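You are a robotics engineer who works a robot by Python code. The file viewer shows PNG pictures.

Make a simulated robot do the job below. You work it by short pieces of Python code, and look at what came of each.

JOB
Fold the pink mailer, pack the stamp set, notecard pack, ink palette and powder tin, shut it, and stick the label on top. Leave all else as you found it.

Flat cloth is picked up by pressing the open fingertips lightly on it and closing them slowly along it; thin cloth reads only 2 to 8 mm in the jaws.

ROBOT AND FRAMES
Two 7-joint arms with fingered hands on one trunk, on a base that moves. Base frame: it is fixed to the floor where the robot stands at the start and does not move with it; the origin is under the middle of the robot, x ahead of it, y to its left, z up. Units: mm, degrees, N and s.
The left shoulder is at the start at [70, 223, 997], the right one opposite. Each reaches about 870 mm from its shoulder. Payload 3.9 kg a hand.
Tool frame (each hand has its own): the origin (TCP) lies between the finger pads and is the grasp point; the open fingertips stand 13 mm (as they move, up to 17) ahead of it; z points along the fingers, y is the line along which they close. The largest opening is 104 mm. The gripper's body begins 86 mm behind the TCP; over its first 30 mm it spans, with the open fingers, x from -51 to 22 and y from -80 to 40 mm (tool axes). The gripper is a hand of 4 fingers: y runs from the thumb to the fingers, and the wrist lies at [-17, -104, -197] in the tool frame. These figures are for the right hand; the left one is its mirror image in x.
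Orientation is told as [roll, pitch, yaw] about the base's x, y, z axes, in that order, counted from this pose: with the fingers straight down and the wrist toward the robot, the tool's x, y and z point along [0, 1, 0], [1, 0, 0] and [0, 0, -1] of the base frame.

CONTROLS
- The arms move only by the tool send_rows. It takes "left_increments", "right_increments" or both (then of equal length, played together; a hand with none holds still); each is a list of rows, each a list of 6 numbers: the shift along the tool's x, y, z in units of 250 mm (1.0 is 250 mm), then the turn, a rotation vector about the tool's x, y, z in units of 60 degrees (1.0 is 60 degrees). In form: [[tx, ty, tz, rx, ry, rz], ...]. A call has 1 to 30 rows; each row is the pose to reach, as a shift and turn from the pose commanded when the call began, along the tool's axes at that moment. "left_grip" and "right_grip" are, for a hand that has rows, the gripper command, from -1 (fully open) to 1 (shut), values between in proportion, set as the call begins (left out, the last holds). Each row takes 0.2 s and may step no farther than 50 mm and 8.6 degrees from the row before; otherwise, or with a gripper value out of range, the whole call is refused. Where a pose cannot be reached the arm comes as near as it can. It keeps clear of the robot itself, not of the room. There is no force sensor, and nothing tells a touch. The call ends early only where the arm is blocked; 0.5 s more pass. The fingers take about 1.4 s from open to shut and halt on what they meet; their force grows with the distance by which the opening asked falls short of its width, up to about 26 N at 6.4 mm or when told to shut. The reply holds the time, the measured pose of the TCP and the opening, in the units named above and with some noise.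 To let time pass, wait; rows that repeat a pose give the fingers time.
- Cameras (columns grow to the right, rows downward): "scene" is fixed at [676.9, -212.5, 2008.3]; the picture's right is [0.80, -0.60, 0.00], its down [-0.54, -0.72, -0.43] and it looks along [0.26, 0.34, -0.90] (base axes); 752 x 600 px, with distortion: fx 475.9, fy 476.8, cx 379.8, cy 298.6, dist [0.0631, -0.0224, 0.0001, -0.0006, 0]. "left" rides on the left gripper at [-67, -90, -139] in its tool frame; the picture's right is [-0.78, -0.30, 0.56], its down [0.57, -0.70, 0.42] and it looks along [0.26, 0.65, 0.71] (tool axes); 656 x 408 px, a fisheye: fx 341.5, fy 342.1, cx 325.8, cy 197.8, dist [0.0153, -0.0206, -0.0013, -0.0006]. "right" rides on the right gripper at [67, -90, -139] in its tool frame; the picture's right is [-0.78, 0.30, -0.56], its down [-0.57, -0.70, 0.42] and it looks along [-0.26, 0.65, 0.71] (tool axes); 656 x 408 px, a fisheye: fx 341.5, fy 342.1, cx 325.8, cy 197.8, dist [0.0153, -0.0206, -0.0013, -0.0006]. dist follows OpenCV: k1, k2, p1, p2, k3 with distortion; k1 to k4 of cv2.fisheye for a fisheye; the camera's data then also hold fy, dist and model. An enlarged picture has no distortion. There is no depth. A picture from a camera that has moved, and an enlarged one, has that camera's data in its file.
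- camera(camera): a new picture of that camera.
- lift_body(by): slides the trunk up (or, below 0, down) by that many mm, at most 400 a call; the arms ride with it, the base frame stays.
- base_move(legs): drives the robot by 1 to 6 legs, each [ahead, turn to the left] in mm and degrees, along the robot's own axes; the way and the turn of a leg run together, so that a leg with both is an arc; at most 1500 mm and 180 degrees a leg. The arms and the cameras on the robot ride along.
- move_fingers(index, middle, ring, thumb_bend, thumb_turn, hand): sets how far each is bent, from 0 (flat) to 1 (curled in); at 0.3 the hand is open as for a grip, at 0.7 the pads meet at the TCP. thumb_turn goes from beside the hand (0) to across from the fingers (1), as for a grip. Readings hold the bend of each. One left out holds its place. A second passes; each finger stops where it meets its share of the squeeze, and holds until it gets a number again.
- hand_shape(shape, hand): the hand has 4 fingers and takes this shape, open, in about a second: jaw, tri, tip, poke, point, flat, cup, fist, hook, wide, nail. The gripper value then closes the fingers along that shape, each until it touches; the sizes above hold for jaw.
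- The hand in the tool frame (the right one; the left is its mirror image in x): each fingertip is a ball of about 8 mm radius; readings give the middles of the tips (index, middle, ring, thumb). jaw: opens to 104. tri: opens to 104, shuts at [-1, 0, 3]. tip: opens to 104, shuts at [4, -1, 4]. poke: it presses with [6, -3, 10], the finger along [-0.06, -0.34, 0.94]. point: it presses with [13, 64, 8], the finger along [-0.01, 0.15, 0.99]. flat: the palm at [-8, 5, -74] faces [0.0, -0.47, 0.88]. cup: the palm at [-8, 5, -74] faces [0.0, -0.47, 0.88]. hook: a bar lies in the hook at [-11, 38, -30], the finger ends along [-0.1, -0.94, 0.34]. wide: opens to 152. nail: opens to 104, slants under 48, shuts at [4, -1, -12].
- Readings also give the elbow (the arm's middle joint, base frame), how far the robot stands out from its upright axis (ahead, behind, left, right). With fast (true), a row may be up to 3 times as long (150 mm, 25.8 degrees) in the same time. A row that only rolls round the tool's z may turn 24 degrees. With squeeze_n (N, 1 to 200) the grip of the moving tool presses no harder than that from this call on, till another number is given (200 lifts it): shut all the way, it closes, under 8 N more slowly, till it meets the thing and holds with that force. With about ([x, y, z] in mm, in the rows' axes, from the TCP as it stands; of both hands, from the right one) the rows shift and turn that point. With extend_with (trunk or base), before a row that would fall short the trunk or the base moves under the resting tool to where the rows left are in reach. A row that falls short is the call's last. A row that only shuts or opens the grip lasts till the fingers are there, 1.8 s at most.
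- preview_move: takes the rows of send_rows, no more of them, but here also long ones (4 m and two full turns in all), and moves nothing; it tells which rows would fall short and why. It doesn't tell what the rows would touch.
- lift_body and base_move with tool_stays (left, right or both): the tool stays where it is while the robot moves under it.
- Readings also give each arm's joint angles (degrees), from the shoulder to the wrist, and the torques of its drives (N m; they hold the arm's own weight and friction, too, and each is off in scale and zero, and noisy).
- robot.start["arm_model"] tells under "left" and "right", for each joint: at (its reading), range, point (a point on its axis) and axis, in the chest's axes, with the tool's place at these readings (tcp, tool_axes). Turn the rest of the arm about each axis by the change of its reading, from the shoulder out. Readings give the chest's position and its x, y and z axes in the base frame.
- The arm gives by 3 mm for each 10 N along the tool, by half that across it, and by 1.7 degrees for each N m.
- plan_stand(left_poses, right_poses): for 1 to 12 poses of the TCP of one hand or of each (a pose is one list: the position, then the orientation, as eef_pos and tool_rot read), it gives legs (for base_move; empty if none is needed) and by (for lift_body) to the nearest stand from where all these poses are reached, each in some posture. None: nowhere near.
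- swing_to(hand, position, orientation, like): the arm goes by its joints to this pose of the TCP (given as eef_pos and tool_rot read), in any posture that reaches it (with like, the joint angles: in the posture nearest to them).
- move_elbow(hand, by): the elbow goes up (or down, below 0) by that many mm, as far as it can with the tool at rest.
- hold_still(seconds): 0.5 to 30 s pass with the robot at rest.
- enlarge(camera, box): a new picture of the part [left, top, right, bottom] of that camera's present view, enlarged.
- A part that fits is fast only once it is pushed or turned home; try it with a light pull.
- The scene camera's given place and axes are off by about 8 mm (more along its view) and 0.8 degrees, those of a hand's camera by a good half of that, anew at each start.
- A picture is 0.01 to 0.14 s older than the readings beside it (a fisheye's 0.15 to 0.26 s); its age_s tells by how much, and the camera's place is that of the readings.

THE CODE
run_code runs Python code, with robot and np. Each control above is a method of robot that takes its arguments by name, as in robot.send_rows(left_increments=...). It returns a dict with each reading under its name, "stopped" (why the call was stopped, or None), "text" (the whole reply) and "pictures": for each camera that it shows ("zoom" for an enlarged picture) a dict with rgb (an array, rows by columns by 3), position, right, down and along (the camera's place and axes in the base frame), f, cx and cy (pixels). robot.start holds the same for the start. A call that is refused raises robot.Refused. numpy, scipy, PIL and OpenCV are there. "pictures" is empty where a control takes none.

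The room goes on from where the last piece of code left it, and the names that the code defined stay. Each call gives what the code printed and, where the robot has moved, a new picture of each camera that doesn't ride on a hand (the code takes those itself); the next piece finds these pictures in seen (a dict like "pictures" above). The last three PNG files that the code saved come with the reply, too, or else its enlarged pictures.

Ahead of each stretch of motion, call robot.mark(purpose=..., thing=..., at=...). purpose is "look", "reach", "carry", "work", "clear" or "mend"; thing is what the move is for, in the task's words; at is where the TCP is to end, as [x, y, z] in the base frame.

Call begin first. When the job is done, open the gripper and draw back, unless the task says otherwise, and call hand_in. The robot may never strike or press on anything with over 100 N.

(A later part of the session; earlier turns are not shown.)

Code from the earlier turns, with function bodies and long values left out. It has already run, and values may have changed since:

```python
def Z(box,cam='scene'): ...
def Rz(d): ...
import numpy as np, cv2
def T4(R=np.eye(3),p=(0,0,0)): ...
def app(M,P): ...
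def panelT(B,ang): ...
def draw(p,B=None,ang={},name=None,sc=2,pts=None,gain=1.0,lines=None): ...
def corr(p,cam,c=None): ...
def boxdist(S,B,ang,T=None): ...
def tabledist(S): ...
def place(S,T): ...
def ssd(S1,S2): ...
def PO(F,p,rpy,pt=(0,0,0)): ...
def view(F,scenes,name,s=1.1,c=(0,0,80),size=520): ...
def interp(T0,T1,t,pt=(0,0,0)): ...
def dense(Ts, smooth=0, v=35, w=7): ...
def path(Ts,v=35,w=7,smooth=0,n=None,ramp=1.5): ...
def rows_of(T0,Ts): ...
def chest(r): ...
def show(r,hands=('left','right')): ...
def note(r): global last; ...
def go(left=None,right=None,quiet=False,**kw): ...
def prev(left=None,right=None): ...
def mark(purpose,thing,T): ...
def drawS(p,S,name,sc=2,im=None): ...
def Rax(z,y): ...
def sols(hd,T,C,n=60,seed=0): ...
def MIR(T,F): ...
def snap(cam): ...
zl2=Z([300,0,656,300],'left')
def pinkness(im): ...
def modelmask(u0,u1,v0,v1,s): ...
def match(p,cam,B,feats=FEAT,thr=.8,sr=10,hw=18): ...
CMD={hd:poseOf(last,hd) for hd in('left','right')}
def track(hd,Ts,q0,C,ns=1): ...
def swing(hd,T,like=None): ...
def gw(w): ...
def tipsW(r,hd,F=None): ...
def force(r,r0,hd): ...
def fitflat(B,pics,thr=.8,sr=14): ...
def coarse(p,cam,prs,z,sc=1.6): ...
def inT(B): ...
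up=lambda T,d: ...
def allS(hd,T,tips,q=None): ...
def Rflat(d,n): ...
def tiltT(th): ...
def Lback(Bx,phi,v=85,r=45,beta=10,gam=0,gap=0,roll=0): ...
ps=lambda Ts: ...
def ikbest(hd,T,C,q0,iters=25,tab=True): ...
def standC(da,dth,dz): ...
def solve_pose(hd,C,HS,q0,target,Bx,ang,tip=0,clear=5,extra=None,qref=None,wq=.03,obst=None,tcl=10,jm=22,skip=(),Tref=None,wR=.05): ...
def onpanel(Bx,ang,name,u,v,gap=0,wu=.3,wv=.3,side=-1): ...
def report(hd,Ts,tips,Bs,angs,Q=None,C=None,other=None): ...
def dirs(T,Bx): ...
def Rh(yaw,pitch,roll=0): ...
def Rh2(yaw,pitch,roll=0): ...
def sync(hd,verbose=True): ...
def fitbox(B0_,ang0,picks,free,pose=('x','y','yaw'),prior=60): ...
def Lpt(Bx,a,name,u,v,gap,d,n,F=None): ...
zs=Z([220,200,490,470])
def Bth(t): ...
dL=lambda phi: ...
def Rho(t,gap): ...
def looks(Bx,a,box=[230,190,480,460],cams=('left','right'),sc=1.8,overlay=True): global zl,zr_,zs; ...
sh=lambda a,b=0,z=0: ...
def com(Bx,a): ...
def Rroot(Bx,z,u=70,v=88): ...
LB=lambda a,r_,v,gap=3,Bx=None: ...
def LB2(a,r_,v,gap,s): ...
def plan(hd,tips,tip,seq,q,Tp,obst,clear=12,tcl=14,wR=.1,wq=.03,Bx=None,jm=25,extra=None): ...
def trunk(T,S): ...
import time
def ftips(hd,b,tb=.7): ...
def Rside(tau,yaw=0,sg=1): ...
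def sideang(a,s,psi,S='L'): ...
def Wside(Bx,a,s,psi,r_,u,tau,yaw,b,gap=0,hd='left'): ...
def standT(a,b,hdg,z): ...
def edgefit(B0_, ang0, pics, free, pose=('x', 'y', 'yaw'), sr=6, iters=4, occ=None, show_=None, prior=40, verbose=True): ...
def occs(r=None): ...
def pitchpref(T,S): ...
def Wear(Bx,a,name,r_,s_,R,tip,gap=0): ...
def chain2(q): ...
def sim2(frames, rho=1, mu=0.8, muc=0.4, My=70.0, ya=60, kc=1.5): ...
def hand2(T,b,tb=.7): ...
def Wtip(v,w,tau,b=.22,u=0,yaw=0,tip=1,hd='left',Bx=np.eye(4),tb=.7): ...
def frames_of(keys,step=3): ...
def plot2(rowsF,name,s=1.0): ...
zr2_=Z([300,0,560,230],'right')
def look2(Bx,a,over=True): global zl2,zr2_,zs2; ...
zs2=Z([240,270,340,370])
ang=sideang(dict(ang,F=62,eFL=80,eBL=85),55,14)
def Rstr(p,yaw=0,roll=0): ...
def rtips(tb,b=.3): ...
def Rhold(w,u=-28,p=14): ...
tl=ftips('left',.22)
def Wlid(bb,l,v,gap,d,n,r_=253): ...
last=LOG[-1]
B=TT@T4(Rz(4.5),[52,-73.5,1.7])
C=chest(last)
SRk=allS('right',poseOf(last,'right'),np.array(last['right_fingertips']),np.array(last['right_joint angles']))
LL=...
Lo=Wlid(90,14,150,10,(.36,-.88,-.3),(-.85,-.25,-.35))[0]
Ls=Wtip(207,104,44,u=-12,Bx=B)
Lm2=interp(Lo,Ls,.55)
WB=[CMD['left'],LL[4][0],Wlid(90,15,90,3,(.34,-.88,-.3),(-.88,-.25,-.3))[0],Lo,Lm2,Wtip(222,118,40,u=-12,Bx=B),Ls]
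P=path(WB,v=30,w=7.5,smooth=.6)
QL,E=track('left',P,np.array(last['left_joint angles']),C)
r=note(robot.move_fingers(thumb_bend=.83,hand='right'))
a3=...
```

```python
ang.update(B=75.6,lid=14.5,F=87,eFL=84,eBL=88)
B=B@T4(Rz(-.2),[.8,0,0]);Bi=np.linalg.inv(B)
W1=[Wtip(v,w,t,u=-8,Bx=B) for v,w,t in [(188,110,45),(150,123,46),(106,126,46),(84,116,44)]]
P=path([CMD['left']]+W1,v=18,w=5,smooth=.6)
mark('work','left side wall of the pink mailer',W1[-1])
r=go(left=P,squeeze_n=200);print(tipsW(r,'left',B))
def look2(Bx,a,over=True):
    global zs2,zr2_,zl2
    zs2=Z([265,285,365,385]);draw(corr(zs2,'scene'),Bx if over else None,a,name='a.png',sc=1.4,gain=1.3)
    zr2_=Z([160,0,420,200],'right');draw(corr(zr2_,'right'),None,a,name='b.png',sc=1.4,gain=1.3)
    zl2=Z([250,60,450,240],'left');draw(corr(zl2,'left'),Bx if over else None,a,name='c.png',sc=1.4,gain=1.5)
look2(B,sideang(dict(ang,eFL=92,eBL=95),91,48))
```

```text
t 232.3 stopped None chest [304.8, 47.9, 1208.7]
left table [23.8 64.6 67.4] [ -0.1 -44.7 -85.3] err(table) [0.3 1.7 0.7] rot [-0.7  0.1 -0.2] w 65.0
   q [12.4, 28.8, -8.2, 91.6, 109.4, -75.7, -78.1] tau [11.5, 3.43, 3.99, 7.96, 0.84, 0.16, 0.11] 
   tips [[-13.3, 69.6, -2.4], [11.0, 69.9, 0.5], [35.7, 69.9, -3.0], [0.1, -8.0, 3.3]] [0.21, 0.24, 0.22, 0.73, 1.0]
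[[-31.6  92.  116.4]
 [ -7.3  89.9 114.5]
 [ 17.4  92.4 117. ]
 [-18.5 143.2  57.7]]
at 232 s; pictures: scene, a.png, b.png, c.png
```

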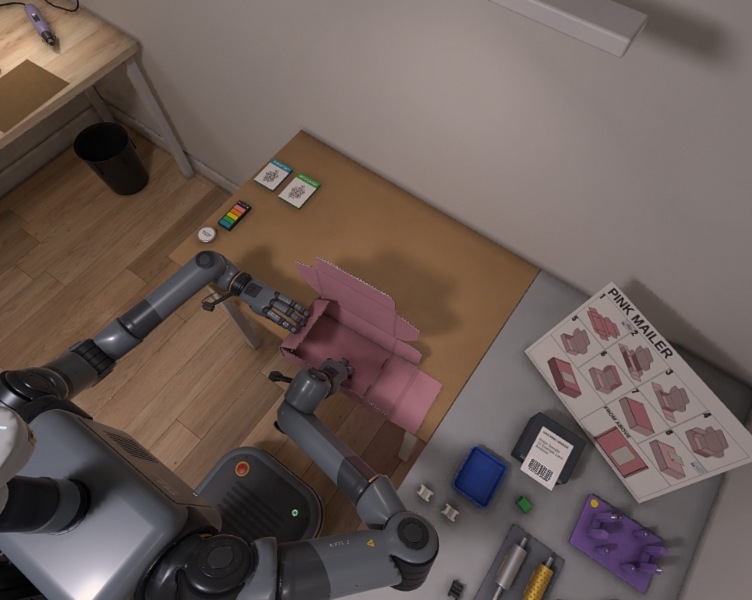

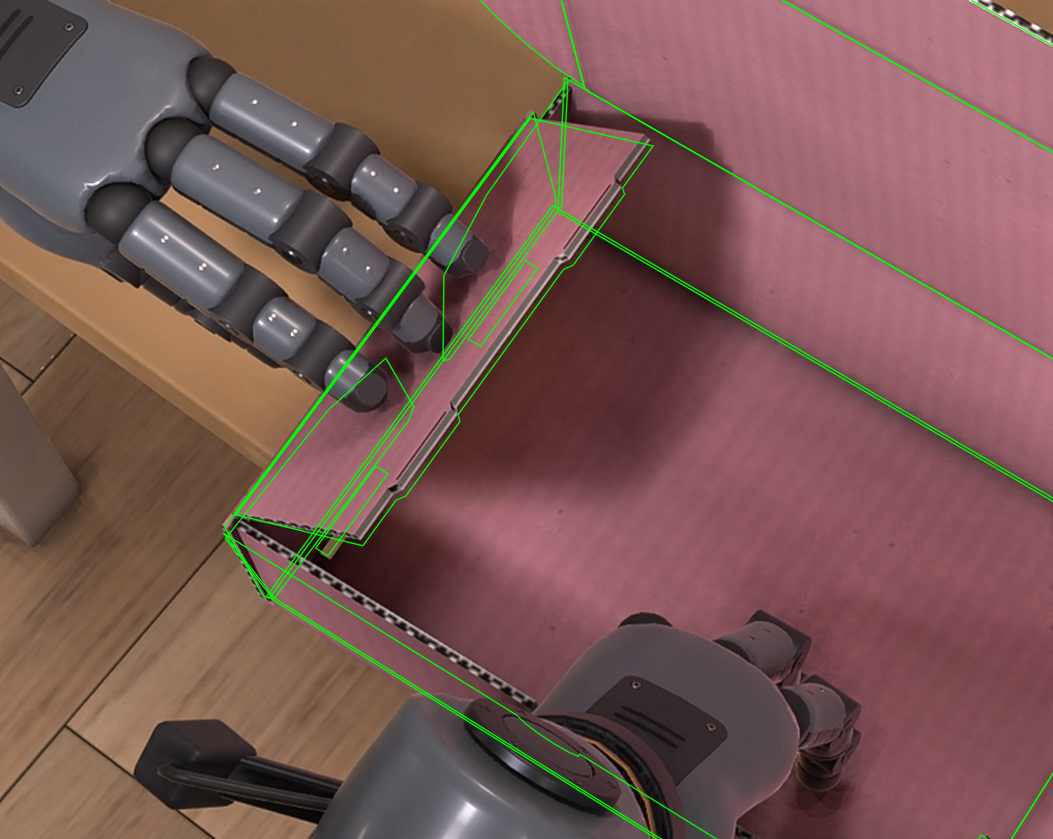

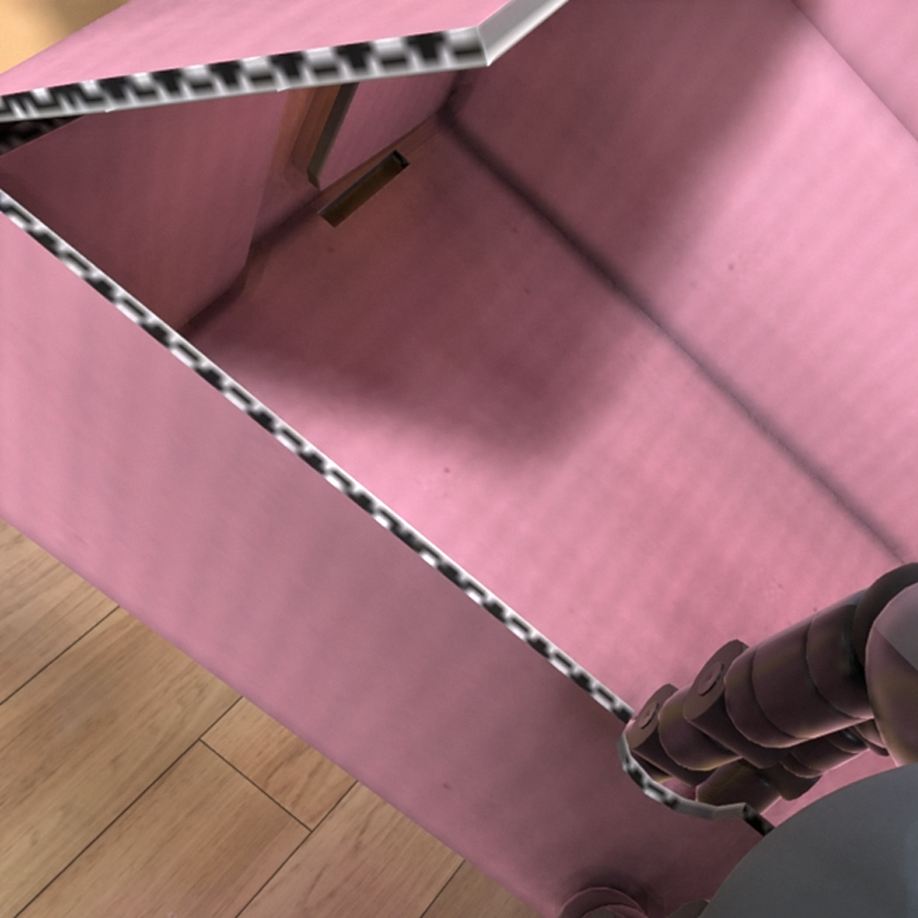

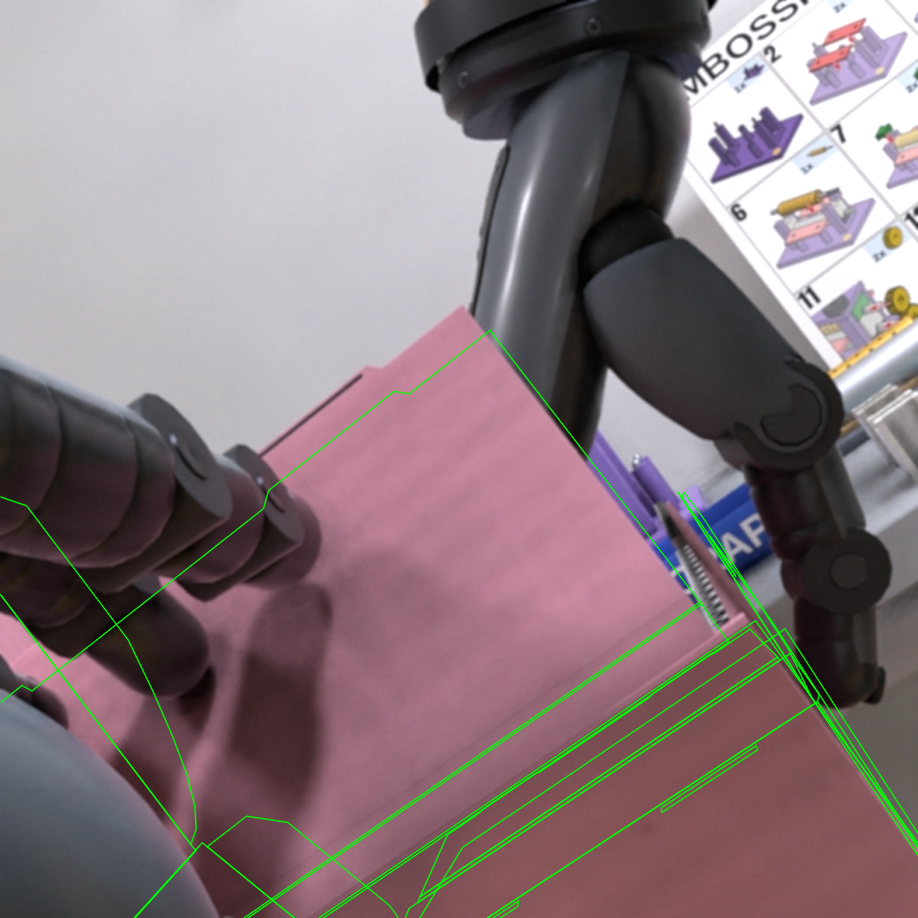

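```python
z1=Z([370,150,440,220],'left');draw(corr(z1,'left'),None,{},name='a.png',sc=1.4,gain=1.5)
z2=Z([110,0,260,130],'right');draw(corr(z2,'right'),None,{},name='b.png',sc=1.4,gain=1.3)
```

```text
at 232 s; pictures: a.png, b.png
```

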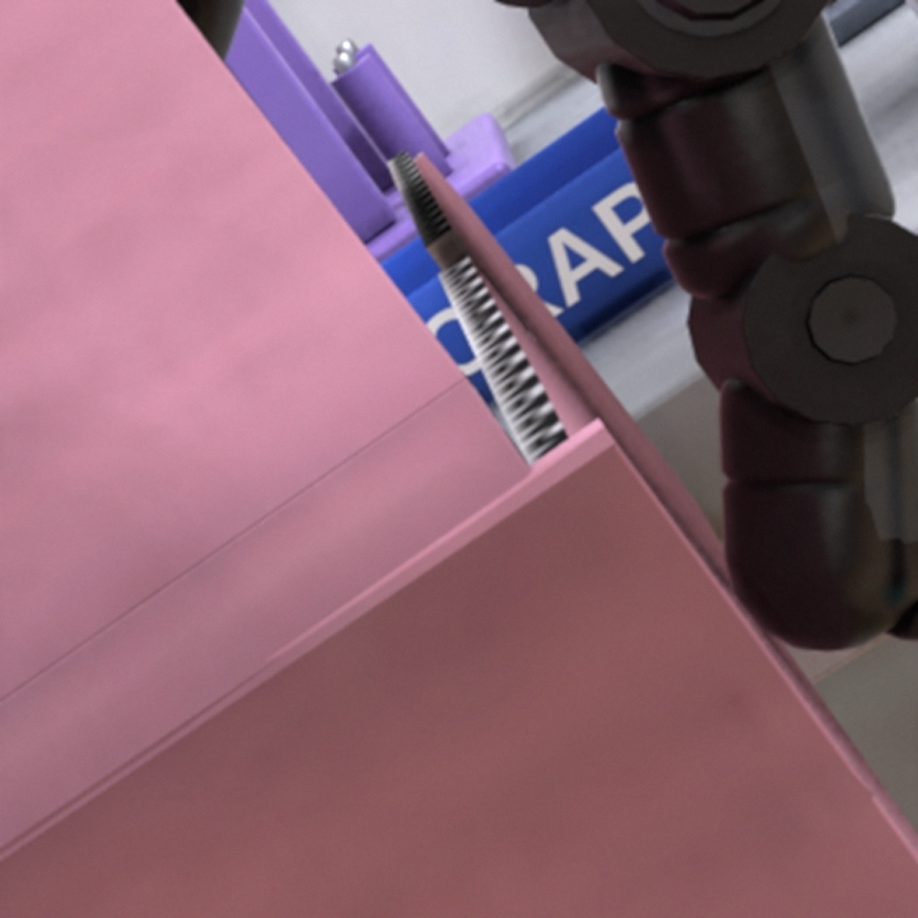

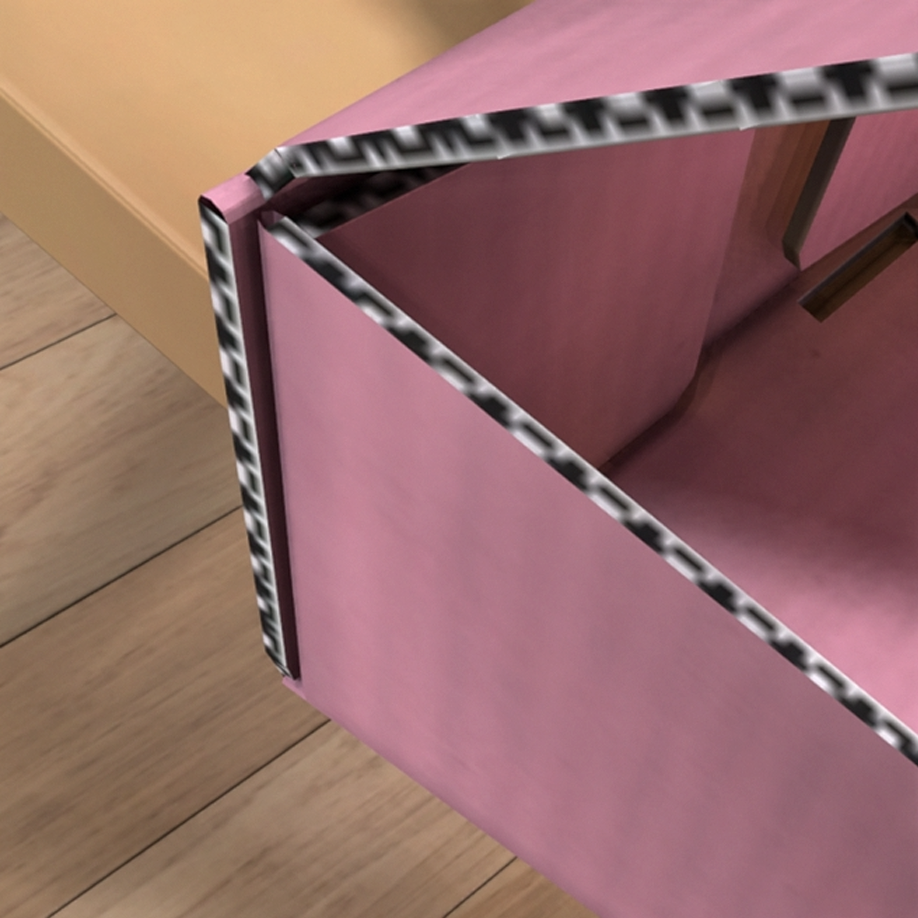

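```python
print(last['right_bend'],last['right_fingertips'][3])
W1=[Wtip(v,w,t,u=-8,Bx=B) for v,w,t in [(71,98,39),(63,80,30)]]
for T in W1: print(app(Bi@T,np.array(last['left_fingertips']))[[1,3]].round())
P=path([CMD['left']]+W1,v=10,w=4,smooth=.4)
r=go(left=P);print(tipsW(r,'left',B))
def look3(Bx,a,over=True,rb=[110,0,330,170]):
    global zs2,zr2_,zl2
    zs2=Z([265,285,365,385]);draw(corr(zs2,'scene'),Bx if over else None,a,name='a.png',sc=1.4,gain=1.3)
    zr2_=Z(rb,'right');draw(corr(zr2_,'right'),None,a,name='b.png',sc=1.4,gain=1.3)
    zl2=Z([250,60,450,240],'left');draw(corr(zl2,'left'),None,a,name='c.png',sc=1.4,gain=1.5)
look3(B,sideang(dict(ang,eFL=90,eBL=92,F=90),90,90))
```

```text
[0.3, 0.28, 0.3, 0.82, 0.98] [9.1, 6.6, -3.8]
[[ -8.  75.  95.]
 [-19. 134.  44.]]
[[ -8.  67.  78.]
 [-19. 133.  37.]]
t 234.0 stopped None chest [303.2, 45.3, 1207.1]
left table [24.8 52.7 50.7] [  0.2 -30.9 -85.5] err(table) [0.6 0.  5.4] rot [-0.9  0.3 -0.1] w 64.9
   q [14.9, 33.0, -16.6, 97.3, 98.1, -69.8, -68.9] tau [10.59, 4.29, 4.04, 6.19, 0.0, 0.11, 0.02] 
   tips [[-13.3, 69.6, -2.4], [11.4, 72.8, -0.4], [35.7, 69.9, -3.0], [0.1, -8.0, 3.3]] [0.21, 0.23, 0.22, 0.72, 1.0]
[[-31.6  69.3  86.8]
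 [ -6.9  65.7  86.8]
 [ 17.4  69.6  87.6]
 [-18.3 133.   42.1]]
at 234 s; pictures: scene, a.png, b.png, c.png
```

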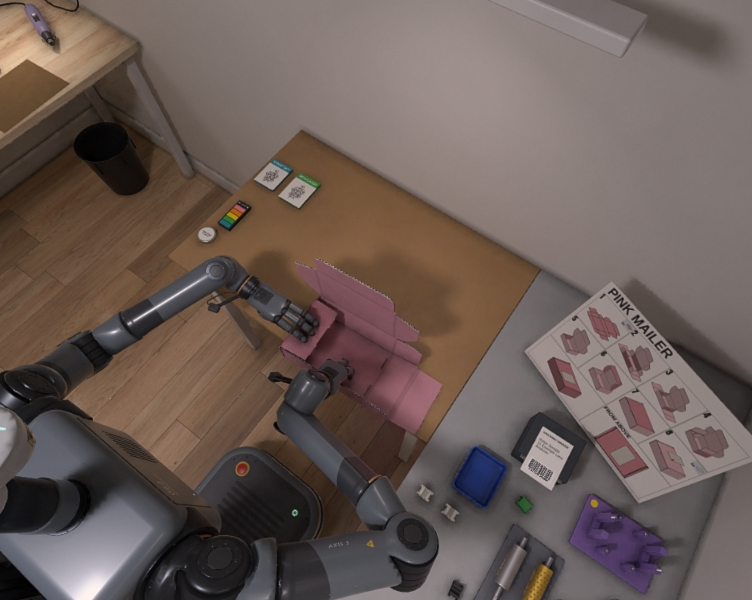

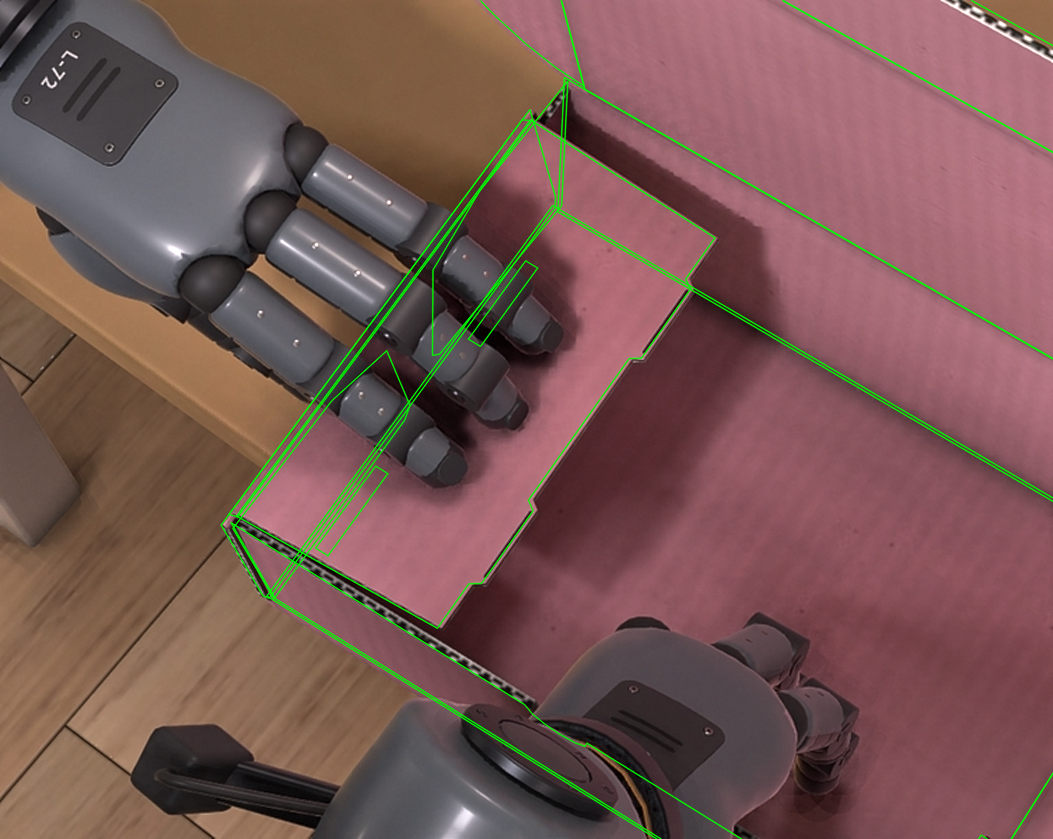

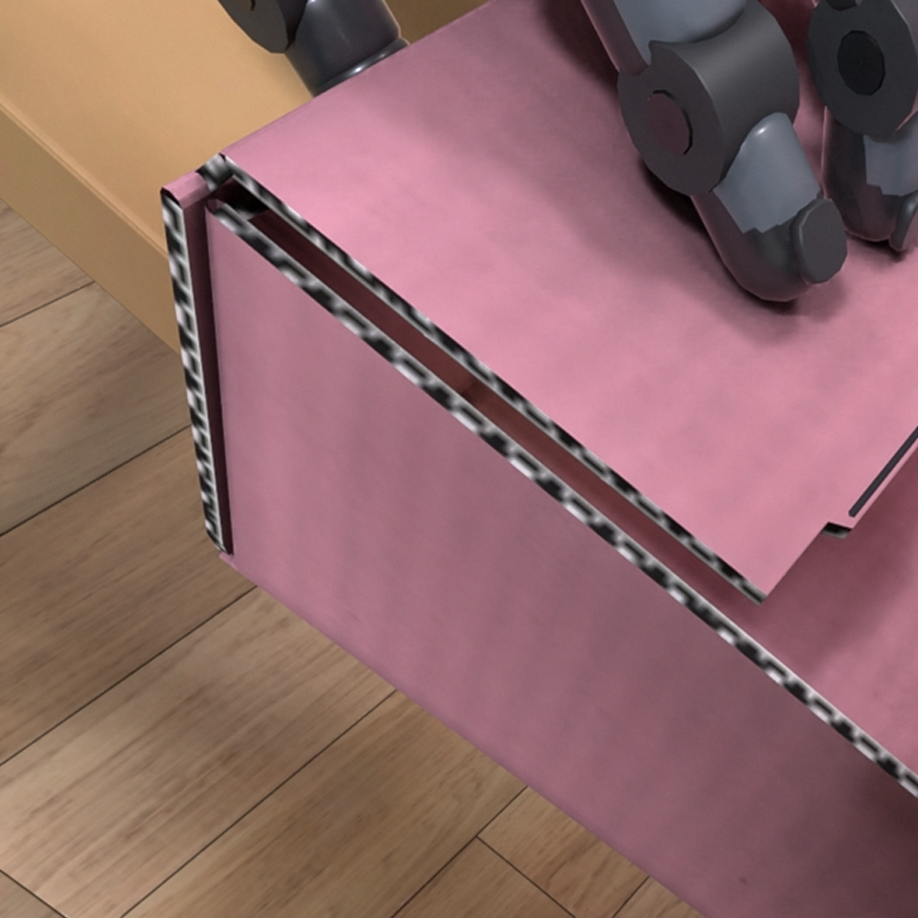

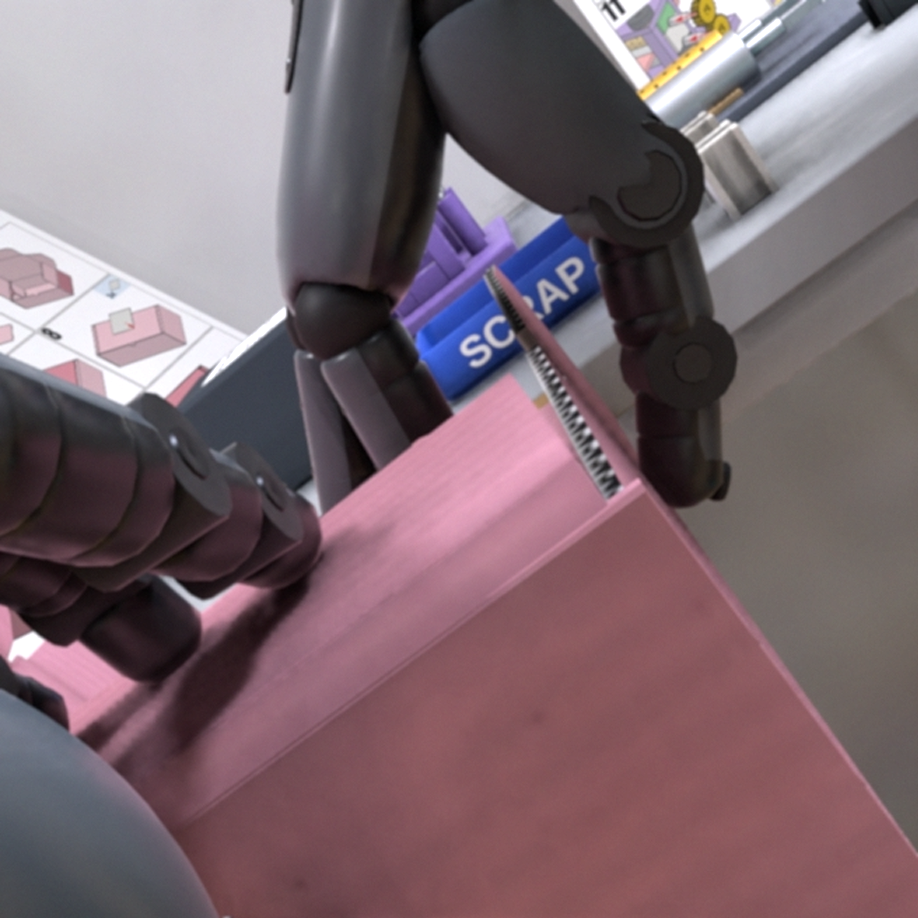

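```python
ang=sideang(dict(ang,eFL=90,eBL=90,F=90,B=77),90,90)
W1=[Wtip(130,35,18,tip=3,u=-19,Bx=B)]
P=path([CMD['left']]+W1,v=10,w=4)
r=go(left=P);print(tipsW(r,'left',B))
r=note(robot.move_fingers(index=.48,middle=.48,ring=.48,hand='left'));show(r,['left']);print(tipsW(r,'left',B))
look3(B,sideang(ang,90,148))
```

```text
t 235.5 stopped None chest [302.7, 45.2, 1207.1]
left table [24.6 45.8 49.4] [  0.4 -19.9 -85.5] err(table) [-0.1 -1.3  7.1] rot [-1.9  0.4 -0.1] w 63.8
   q [18.4, 35.7, -22.8, 102.3, 87.5, -68.6, -57.8] tau [8.02, 3.81, 2.71, 4.2, -0.72, -0.39, -0.15] 
   tips [[-13.4, 68.9, -1.5], [11.4, 72.8, -0.4], [36.3, 71.0, -3.9], [0.1, -8.0, 3.3]] [0.22, 0.22, 0.22, 0.72, 1.0]
[[-32.4  56.7  72.5]
 [ -7.6  52.8  72.9]
 [ 17.3  55.8  75.8]
 [-19.1 127.5  41.9]]
t 236.6 stopped None chest [303.1, 45.4, 1206.7]
left table [26.9 42.6 51.8] [  0.5 -20.2 -86.2] err(table) [ 2.2 -4.5  9.5] rot [-2.2  0.3  0.5] w 57.6
   q [18.8, 35.5, -22.9, 102.3, 87.7, -68.7, -57.9] tau [4.94, 8.69, 2.9, 0.31, -2.2, -1.59, 0.02] 
   tips [[-13.4, 61.3, 2.7], [10.7, 63.9, 2.8], [35.2, 59.8, 0.5], [0.3, -10.4, 2.7]] [0.29, 0.28, 0.31, 0.69, 1.0]
[[-31.1  59.3  68.6]
 [ -7.   56.7  69.6]
 [ 17.5  61.2  70.6]
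 [-16.7 126.5  44. ]]
at 237 s; pictures: scene, a.png, b.png, c.png
```

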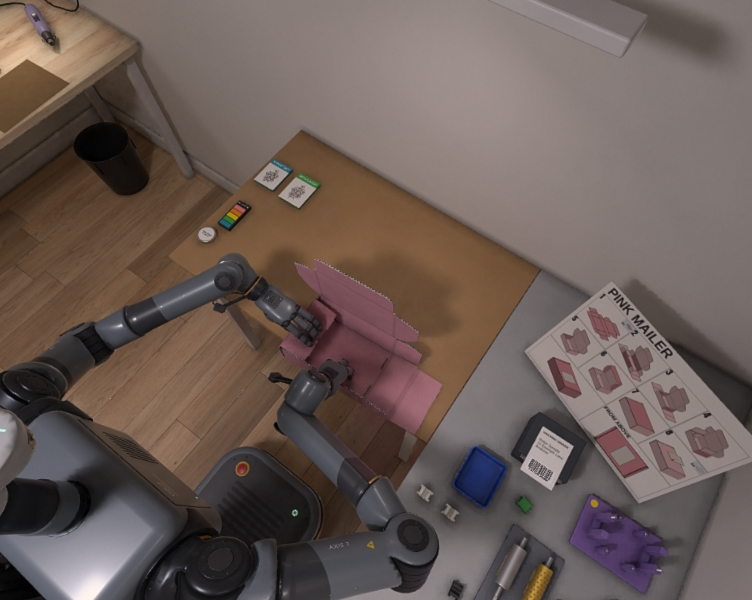

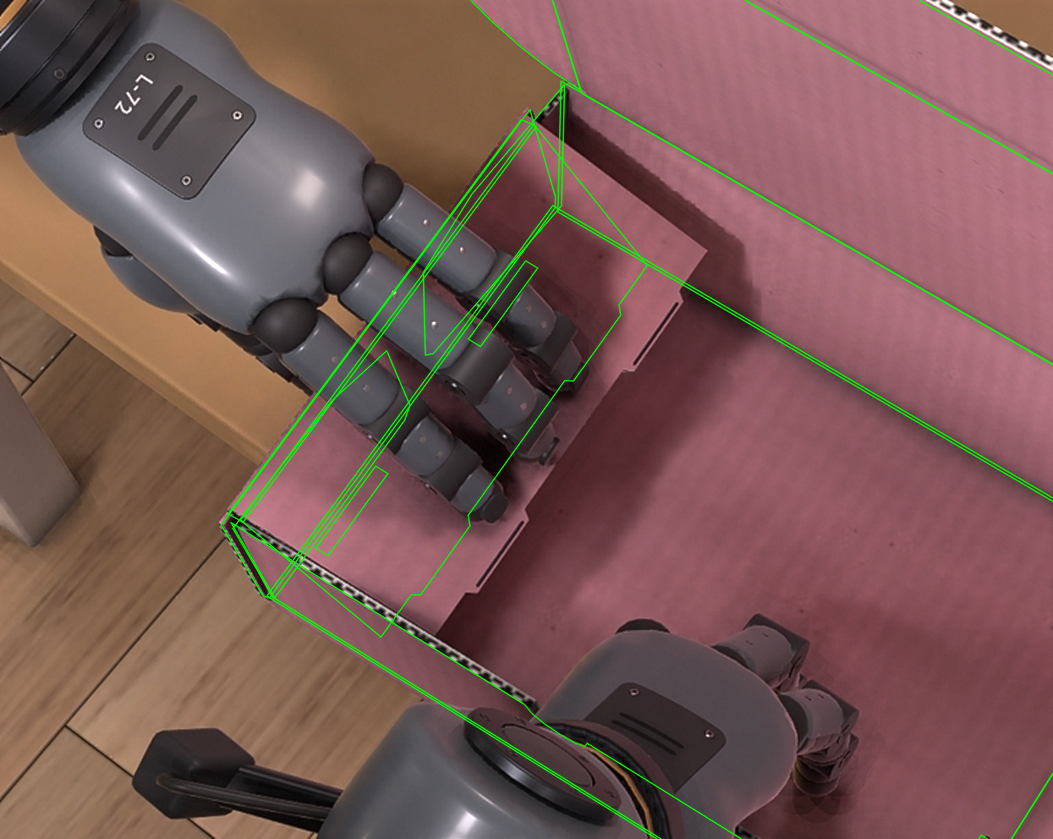

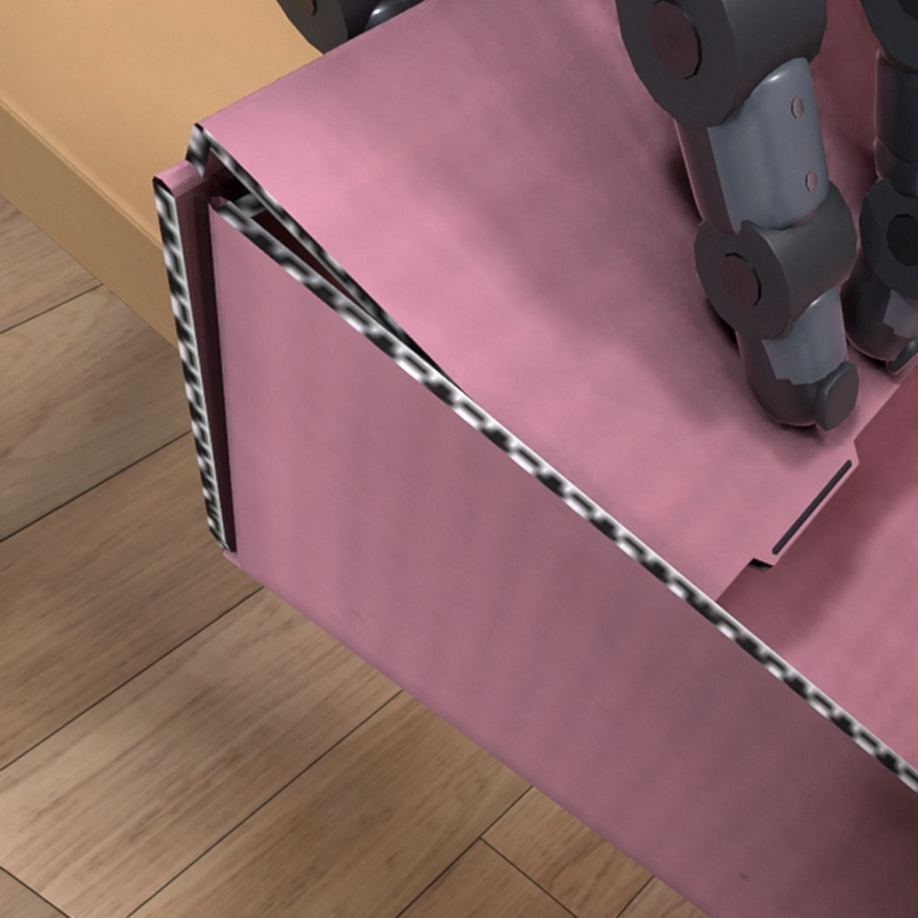

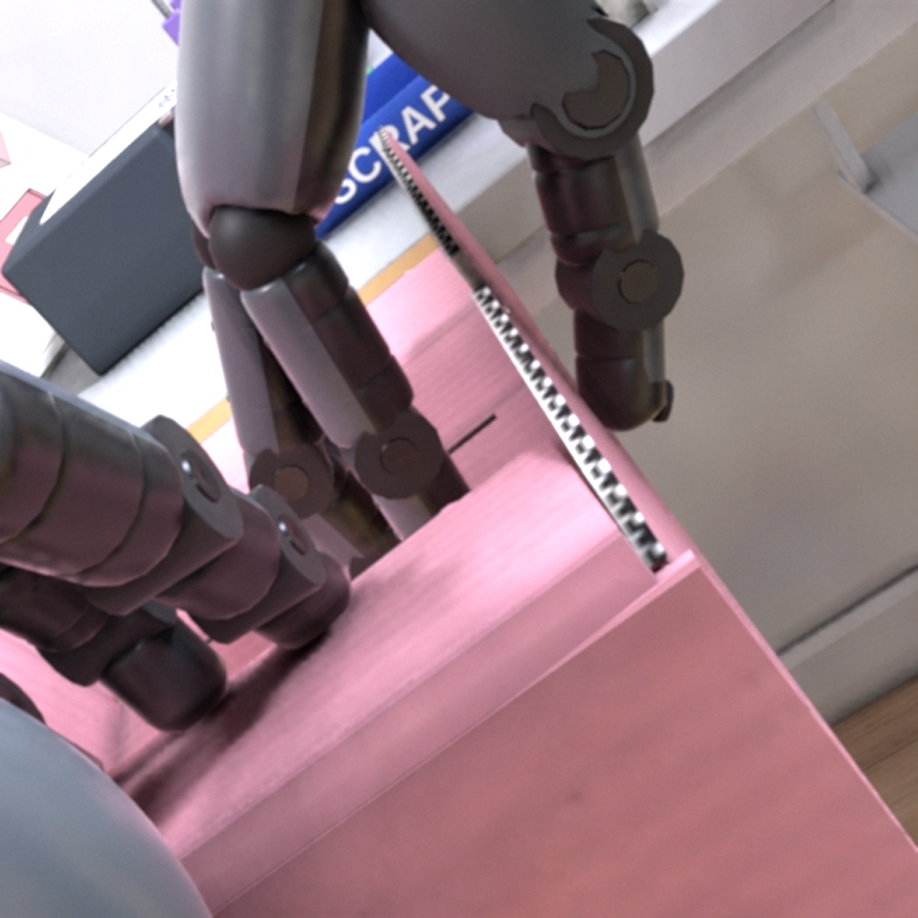

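```python
zs=Z([230,190,480,460]);ang.update(sL=89,rL=10,iL=98)
B2,a2=edgefit(B,ang,[(zs,'scene')],['B','lid'],sr=5,occ=occs())
ang.update(B=a2['B'],lid=a2['lid']);B=B2;Bi=np.linalg.inv(B);print(inT(B))
C=chest(last);SL=occs()[0];qR=np.array(last['right_joint angles'])
for bb,l in ((77,40),(77,46),(77,52),(92,31),(92,38),(87,26)):
    D=boxdist(SL,B,dict(ang,B=bb,lid=l));print(bb,l,[(n,D[n].min().round(),int(D[n].argmin())) for n in('lid','T','fL')])
tr=rtips(.5)
def WlidR(bb,l,v,gap,d,n,r_=253):
    a=dict(ang,B=bb,lid=l,F=81);p=app(panelT(np.eye(4),a)['T'],[78.5+r_,-v,-10.5-gap]);return PO(B,p,Rflat(np.array(d,float),np.array(n,float)),tr[1]),a
LR=[WlidR(77,14.5,150,-10,(.55,.8,-.25),(-.8,.5,-.2)),WlidR(77,14.5,122,17,(.45,.85,-.27),(-.87,.42,-.15)),WlidR(77,14.5,86,12,(.36,.88,-.3),(-.9,.32,-.2)),WlidR(77,30,84,0,(.3,.9,-.32),(-.9,.2,-.3)),WlidR(77,47,84,0,(.24,.91,-.34),(-.87,.08,-.42))]
R0=CMD['right']
Ru=Rhold_=PO(B,app(Bi@R0,tr[1])+[-6,-8,88],(Bi@R0)[:3,:3],tr[1])
Rm=interp(Ru,LR[0][0],.5,tr[1]);Rm[:3,3]+=B[:3,:3]@[-25,-25,0]
PR=path([R0,up(R0,25),Ru,Rm]+[x[0] for x in LR[:3]],v=34,w=7.8,smooth=.7);print(len(PR))
Q,E=track('right',PR+[x[0] for x in LR[3:]],qR,C);print(E.max())
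report('right',PR,tr,B,dict(ang,F=81),Q,C,SL);report('right',[x[0] for x in LR[3:]],tr,B,[x[1] for x in LR[3:]],Q[-2:],C,SL)
t=prev(right=PR+path([x[0] for x in LR[2:]],v=20))
```

```text
[202] med 0.64 {'x': (0.1, 0.6), 'y': (-1.1, 0.7), 'yaw': (-0.1, 0.1), 'B': (76.0, 0.9), 'lid': (15.9, 1.1)}
(array([ 53. , -74.5,   1.7]), array([0. , 0. , 4.2]))
77 40 [('lid', np.float64(31.0), 18), ('T', np.float64(64.0), 46), ('fL', np.float64(21.0), 43)]
77 46 [('lid', np.float64(22.0), 18), ('T', np.float64(56.0), 46), ('fL', np.float64(11.0), 43)]
77 52 [('lid', np.float64(12.0), 18), ('T', np.float64(48.0), 41), ('fL', np.float64(1.0), 43)]
92 31 [('lid', np.float64(8.0), 18), ('T', np.float64(58.0), 41), ('fL', np.float64(-3.0), 43)]
92 38 [('lid', np.float64(-0.0), 18), ('T', np.float64(48.0), 36), ('fL', np.float64(-13.0), 44)]
87 26 [('lid', np.float64(26.0), 18), ('T', np.float64(70.0), 46), ('fL', np.float64(17.0), 43)]
15
0.0004146889474998737
0 base:9#1 F:24#29 sR:53#2 | table 10#1 jm 17 [ 52.  58. -82. 127.  35. -72.  83.] other 57
1 F:33#3 base:42#1 iL:58#10 | table 43#1 jm 13 [ 54.  60. -79. 131.  40. -75.  83.] other 61
2 F:39#0 eFR:62#2 iL:68#0 | table 76#1 jm 9 [ 56.  64. -75. 135.  45. -76.  82.] other 69
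3 F:56#1 eFR:67#2 iL:93#0 | table 100#1 jm 7 [ 54.  72. -70. 137.  52. -69.  77.] other 85
4 F:73#1 eFR:76#2 lid:92#14 | table 115#2 jm 8 [ 52.  79. -65. 136.  62. -58.  70.] other 104
5 lid:82#14 fR:82#14 F:89#2 | table 128#2 jm 10 [ 51.  86. -61. 134.  76. -49.  61.] other 126
6 fR:72#14 lid:74#14 T:79#14 | table 142#2 jm 14 [ 50.  90. -58. 130.  93. -43.  48.] other 150
7 fR:59#14 lid:68#14 T:71#14 | table 156#2 jm 21 [ 49.  91. -54. 123. 111. -42.  33.] other 172
8 fR:44#14 lid:54#16 T:60#15 | table 170#2 jm 30 [ 48.  88. -51. 114. 126. -46.  22.] other 190
9 fR:29#16 lid:42#16 T:46#16 | table 184#2 jm 28 [ 47.  84. -48. 105. 136. -51.  13.] other 209
10 fR:18#23 T:32#0 lid:35#0 | table 198#2 jm 21 [ 46.  79. -45.  95. 143. -57.   8.] other 229
11 fR:13#2 T:27#0 lid:33#1 | table 214#2 jm 16 [ 47.  73. -42.  84. 148. -63.   5.] other 248
12 T:19#0 fR:20#2 lid:30#1 | table 223#2 jm 17 [ 52.  64. -42.  70. 147. -72.   6.] other 252
13 T:14#0 lid:18#2 fR:21#2 | table 223#2 jm 21 [ 59.  56. -44.  62. 143. -79.   5.] other 230
14 T:12#0 lid:17#2 fR:22#2 | table 224#2 jm 22 [ 60.  54. -45.  62. 142. -80.   5.] other 221
0 T:1#1 lid:4#2 fR:13#2 | table 219#2 jm 21 [ 54.  64. -44.  79. 143. -77.   1.] other 193
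1 T:0#2 lid:2#2 fR:12#2 | table 201#2 jm 22 [ 49.  70. -43.  91. 142. -75.  -7.] other 173
every row is in reach
at 237 s; pictures: scene, 322_zoom.png
```

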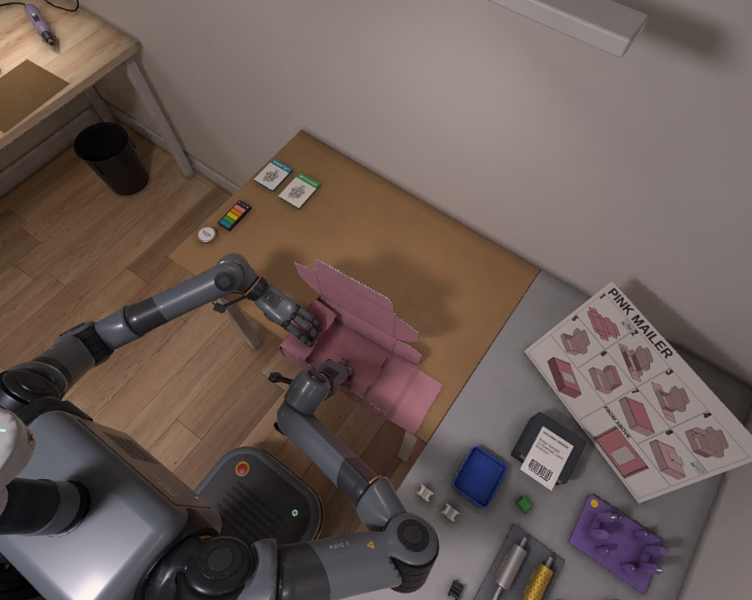

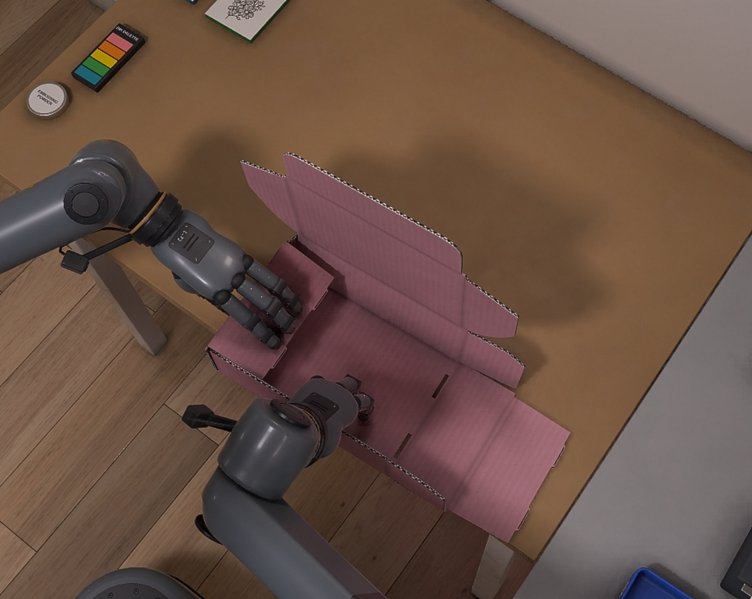

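```python
Ru=PO(B,app(Bi@R0,tr[1])+[-3,-12,68],(Bi@R0)[:3,:3],tr[1])
Rm=interp(Ru,LR[0][0],.5,tr[1]);Rm[:3,3]+=B[:3,:3]@[0,-50,0]
LR=[WlidR(76,16,152,-8,(.55,.8,-.25),(-.8,.5,-.2)),WlidR(76,16,122,17,(.45,.85,-.27),(-.87,.42,-.15)),WlidR(76,16,86,12,(.36,.88,-.3),(-.9,.32,-.2)),WlidR(76,31,84,0,(.3,.9,-.32),(-.9,.2,-.3)),WlidR(76,47,84,0,(.24,.91,-.34),(-.87,.08,-.42))]
PR=path([R0,up(R0,25),Ru,Rm]+[x[0] for x in LR[:3]],v=34,w=7.8,smooth=.7);PR2=path([x[0] for x in LR[2:]],v=20)
Q,E=track('right',PR,qR,C);report('right',PR,tr,B,dict(ang,F=81),Q,C,SL)
t=prev(right=PR+PR2)
if 'every row is in reach' in t:
    mark('mend','back wall and lid of the pink mailer',PR2[-1])
    note(robot.move_fingers(thumb_bend=.5,hand='right'))
    r=go(right=PR+PR2);show(r,['left']);print(tipsW(r,'left',B))
    looks(B,dict(LR[-1][1],F=80))
```

```text
0 base:8#1 F:24#29 sR:53#2 | table 10#1 jm 17 [ 52.  58. -82. 127.  35. -72.  83.] other 57
1 F:32#3 base:40#1 iL:60#10 | table 42#1 jm 13 [ 54.  61. -79. 131.  40. -74.  82.] other 63
2 F:40#3 eFR:59#2 base:68#1 | table 70#1 jm 10 [ 54.  66. -75. 134.  45. -72.  80.] other 78
3 F:49#3 eFR:65#3 base:87#1 | table 89#1 jm 10 [ 53.  74. -70. 134.  54. -62.  74.] other 96
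4 F:62#3 eFR:67#3 lid:76#14 | table 103#2 jm 12 [ 52.  81. -66. 132.  66. -53.  65.] other 118
5 fR:62#14 lid:65#14 F:79#3 | table 118#2 jm 16 [ 52.  86. -63. 128.  82. -46.  53.] other 143
6 fR:47#14 lid:62#16 T:74#14 | table 133#2 jm 22 [ 52.  88. -59. 122. 100. -43.  38.] other 171
7 fR:33#14 lid:59#16 T:68#9 | table 149#2 jm 30 [ 50.  88. -55. 114. 117. -45.  25.] other 195
8 fR:23#15 lid:48#0 T:54#0 | table 164#2 jm 36 [ 49.  85. -52. 106. 128. -49.  16.] other 210
9 fR:15#16 lid:37#0 T:40#0 | table 179#2 jm 27 [ 48.  81. -49.  98. 137. -54.  10.] other 224
10 fR:10#24 T:33#0 lid:33#0 | table 196#2 jm 21 [ 48.  77. -46.  90. 143. -59.   6.] other 240
11 fR:12#2 T:30#0 lid:36#1 | table 213#2 jm 16 [ 48.  72. -43.  82. 148. -65.   4.] other 253
12 T:19#0 fR:20#2 lid:30#1 | table 223#2 jm 17 [ 53.  63. -43.  69. 147. -73.   5.] other 252
13 T:13#0 lid:18#2 fR:20#2 | table 223#2 jm 20 [ 59.  56. -45.  62. 144. -79.   5.] other 230
14 T:11#0 lid:17#2 fR:22#2 | table 223#2 jm 22 [ 61.  55. -46.  62. 142. -80.   4.] other 221
every row is in reach
t 242.8 stopped None chest [304.2, 45.5, 1208.2]
right table [  25.  -203.8  242.2] [57.2  2.3 49.3] err(table) [ 0.5 -2.3  0.4] rot [-0.2  0.4  0.1] w 82.3
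   q [46.5, 68.3, -39.1, 89.7, 139.7, -76.7, -5.7] tau [18.18, 11.67, 13.63, 1.88, 0.77, -0.14, -0.08] 
   tips [[11.3, 59.4, 3.0], [-11.4, 65.6, 2.0], [-34.7, 62.1, -0.8], [2.8, -38.3, 3.0]] [0.3, 0.27, 0.28, 0.59, 0.98]
t 242.8 stopped None chest [304.2, 45.5, 1208.2]
left table [26.5 44.3 52.6] [  0.6 -19.7 -86.3] err(table) [ 1.8 -2.8 10.3] rot [-1.7  0.4  0.6] w 55.4
   q [18.8, 35.6, -23.0, 102.4, 87.5, -68.8, -58.0] tau [5.74, 7.77, 3.0, 1.63, -1.79, -1.01, 0.12] 
   tips [[-13.3, 62.0, 1.9], [10.7, 63.9, 2.8], [35.2, 59.8, 0.5], [-1.1, -7.9, 1.8]] [0.29, 0.28, 0.31, 0.72, 1.0]
[[-31.7  61.5  69.9]
 [ -7.7  59.3  69.9]
 [ 16.8  63.8  70.9]
 [-18.9 127.3  46.5]]
at 243 s; pictures: scene, a.png, b.png, c.png
```

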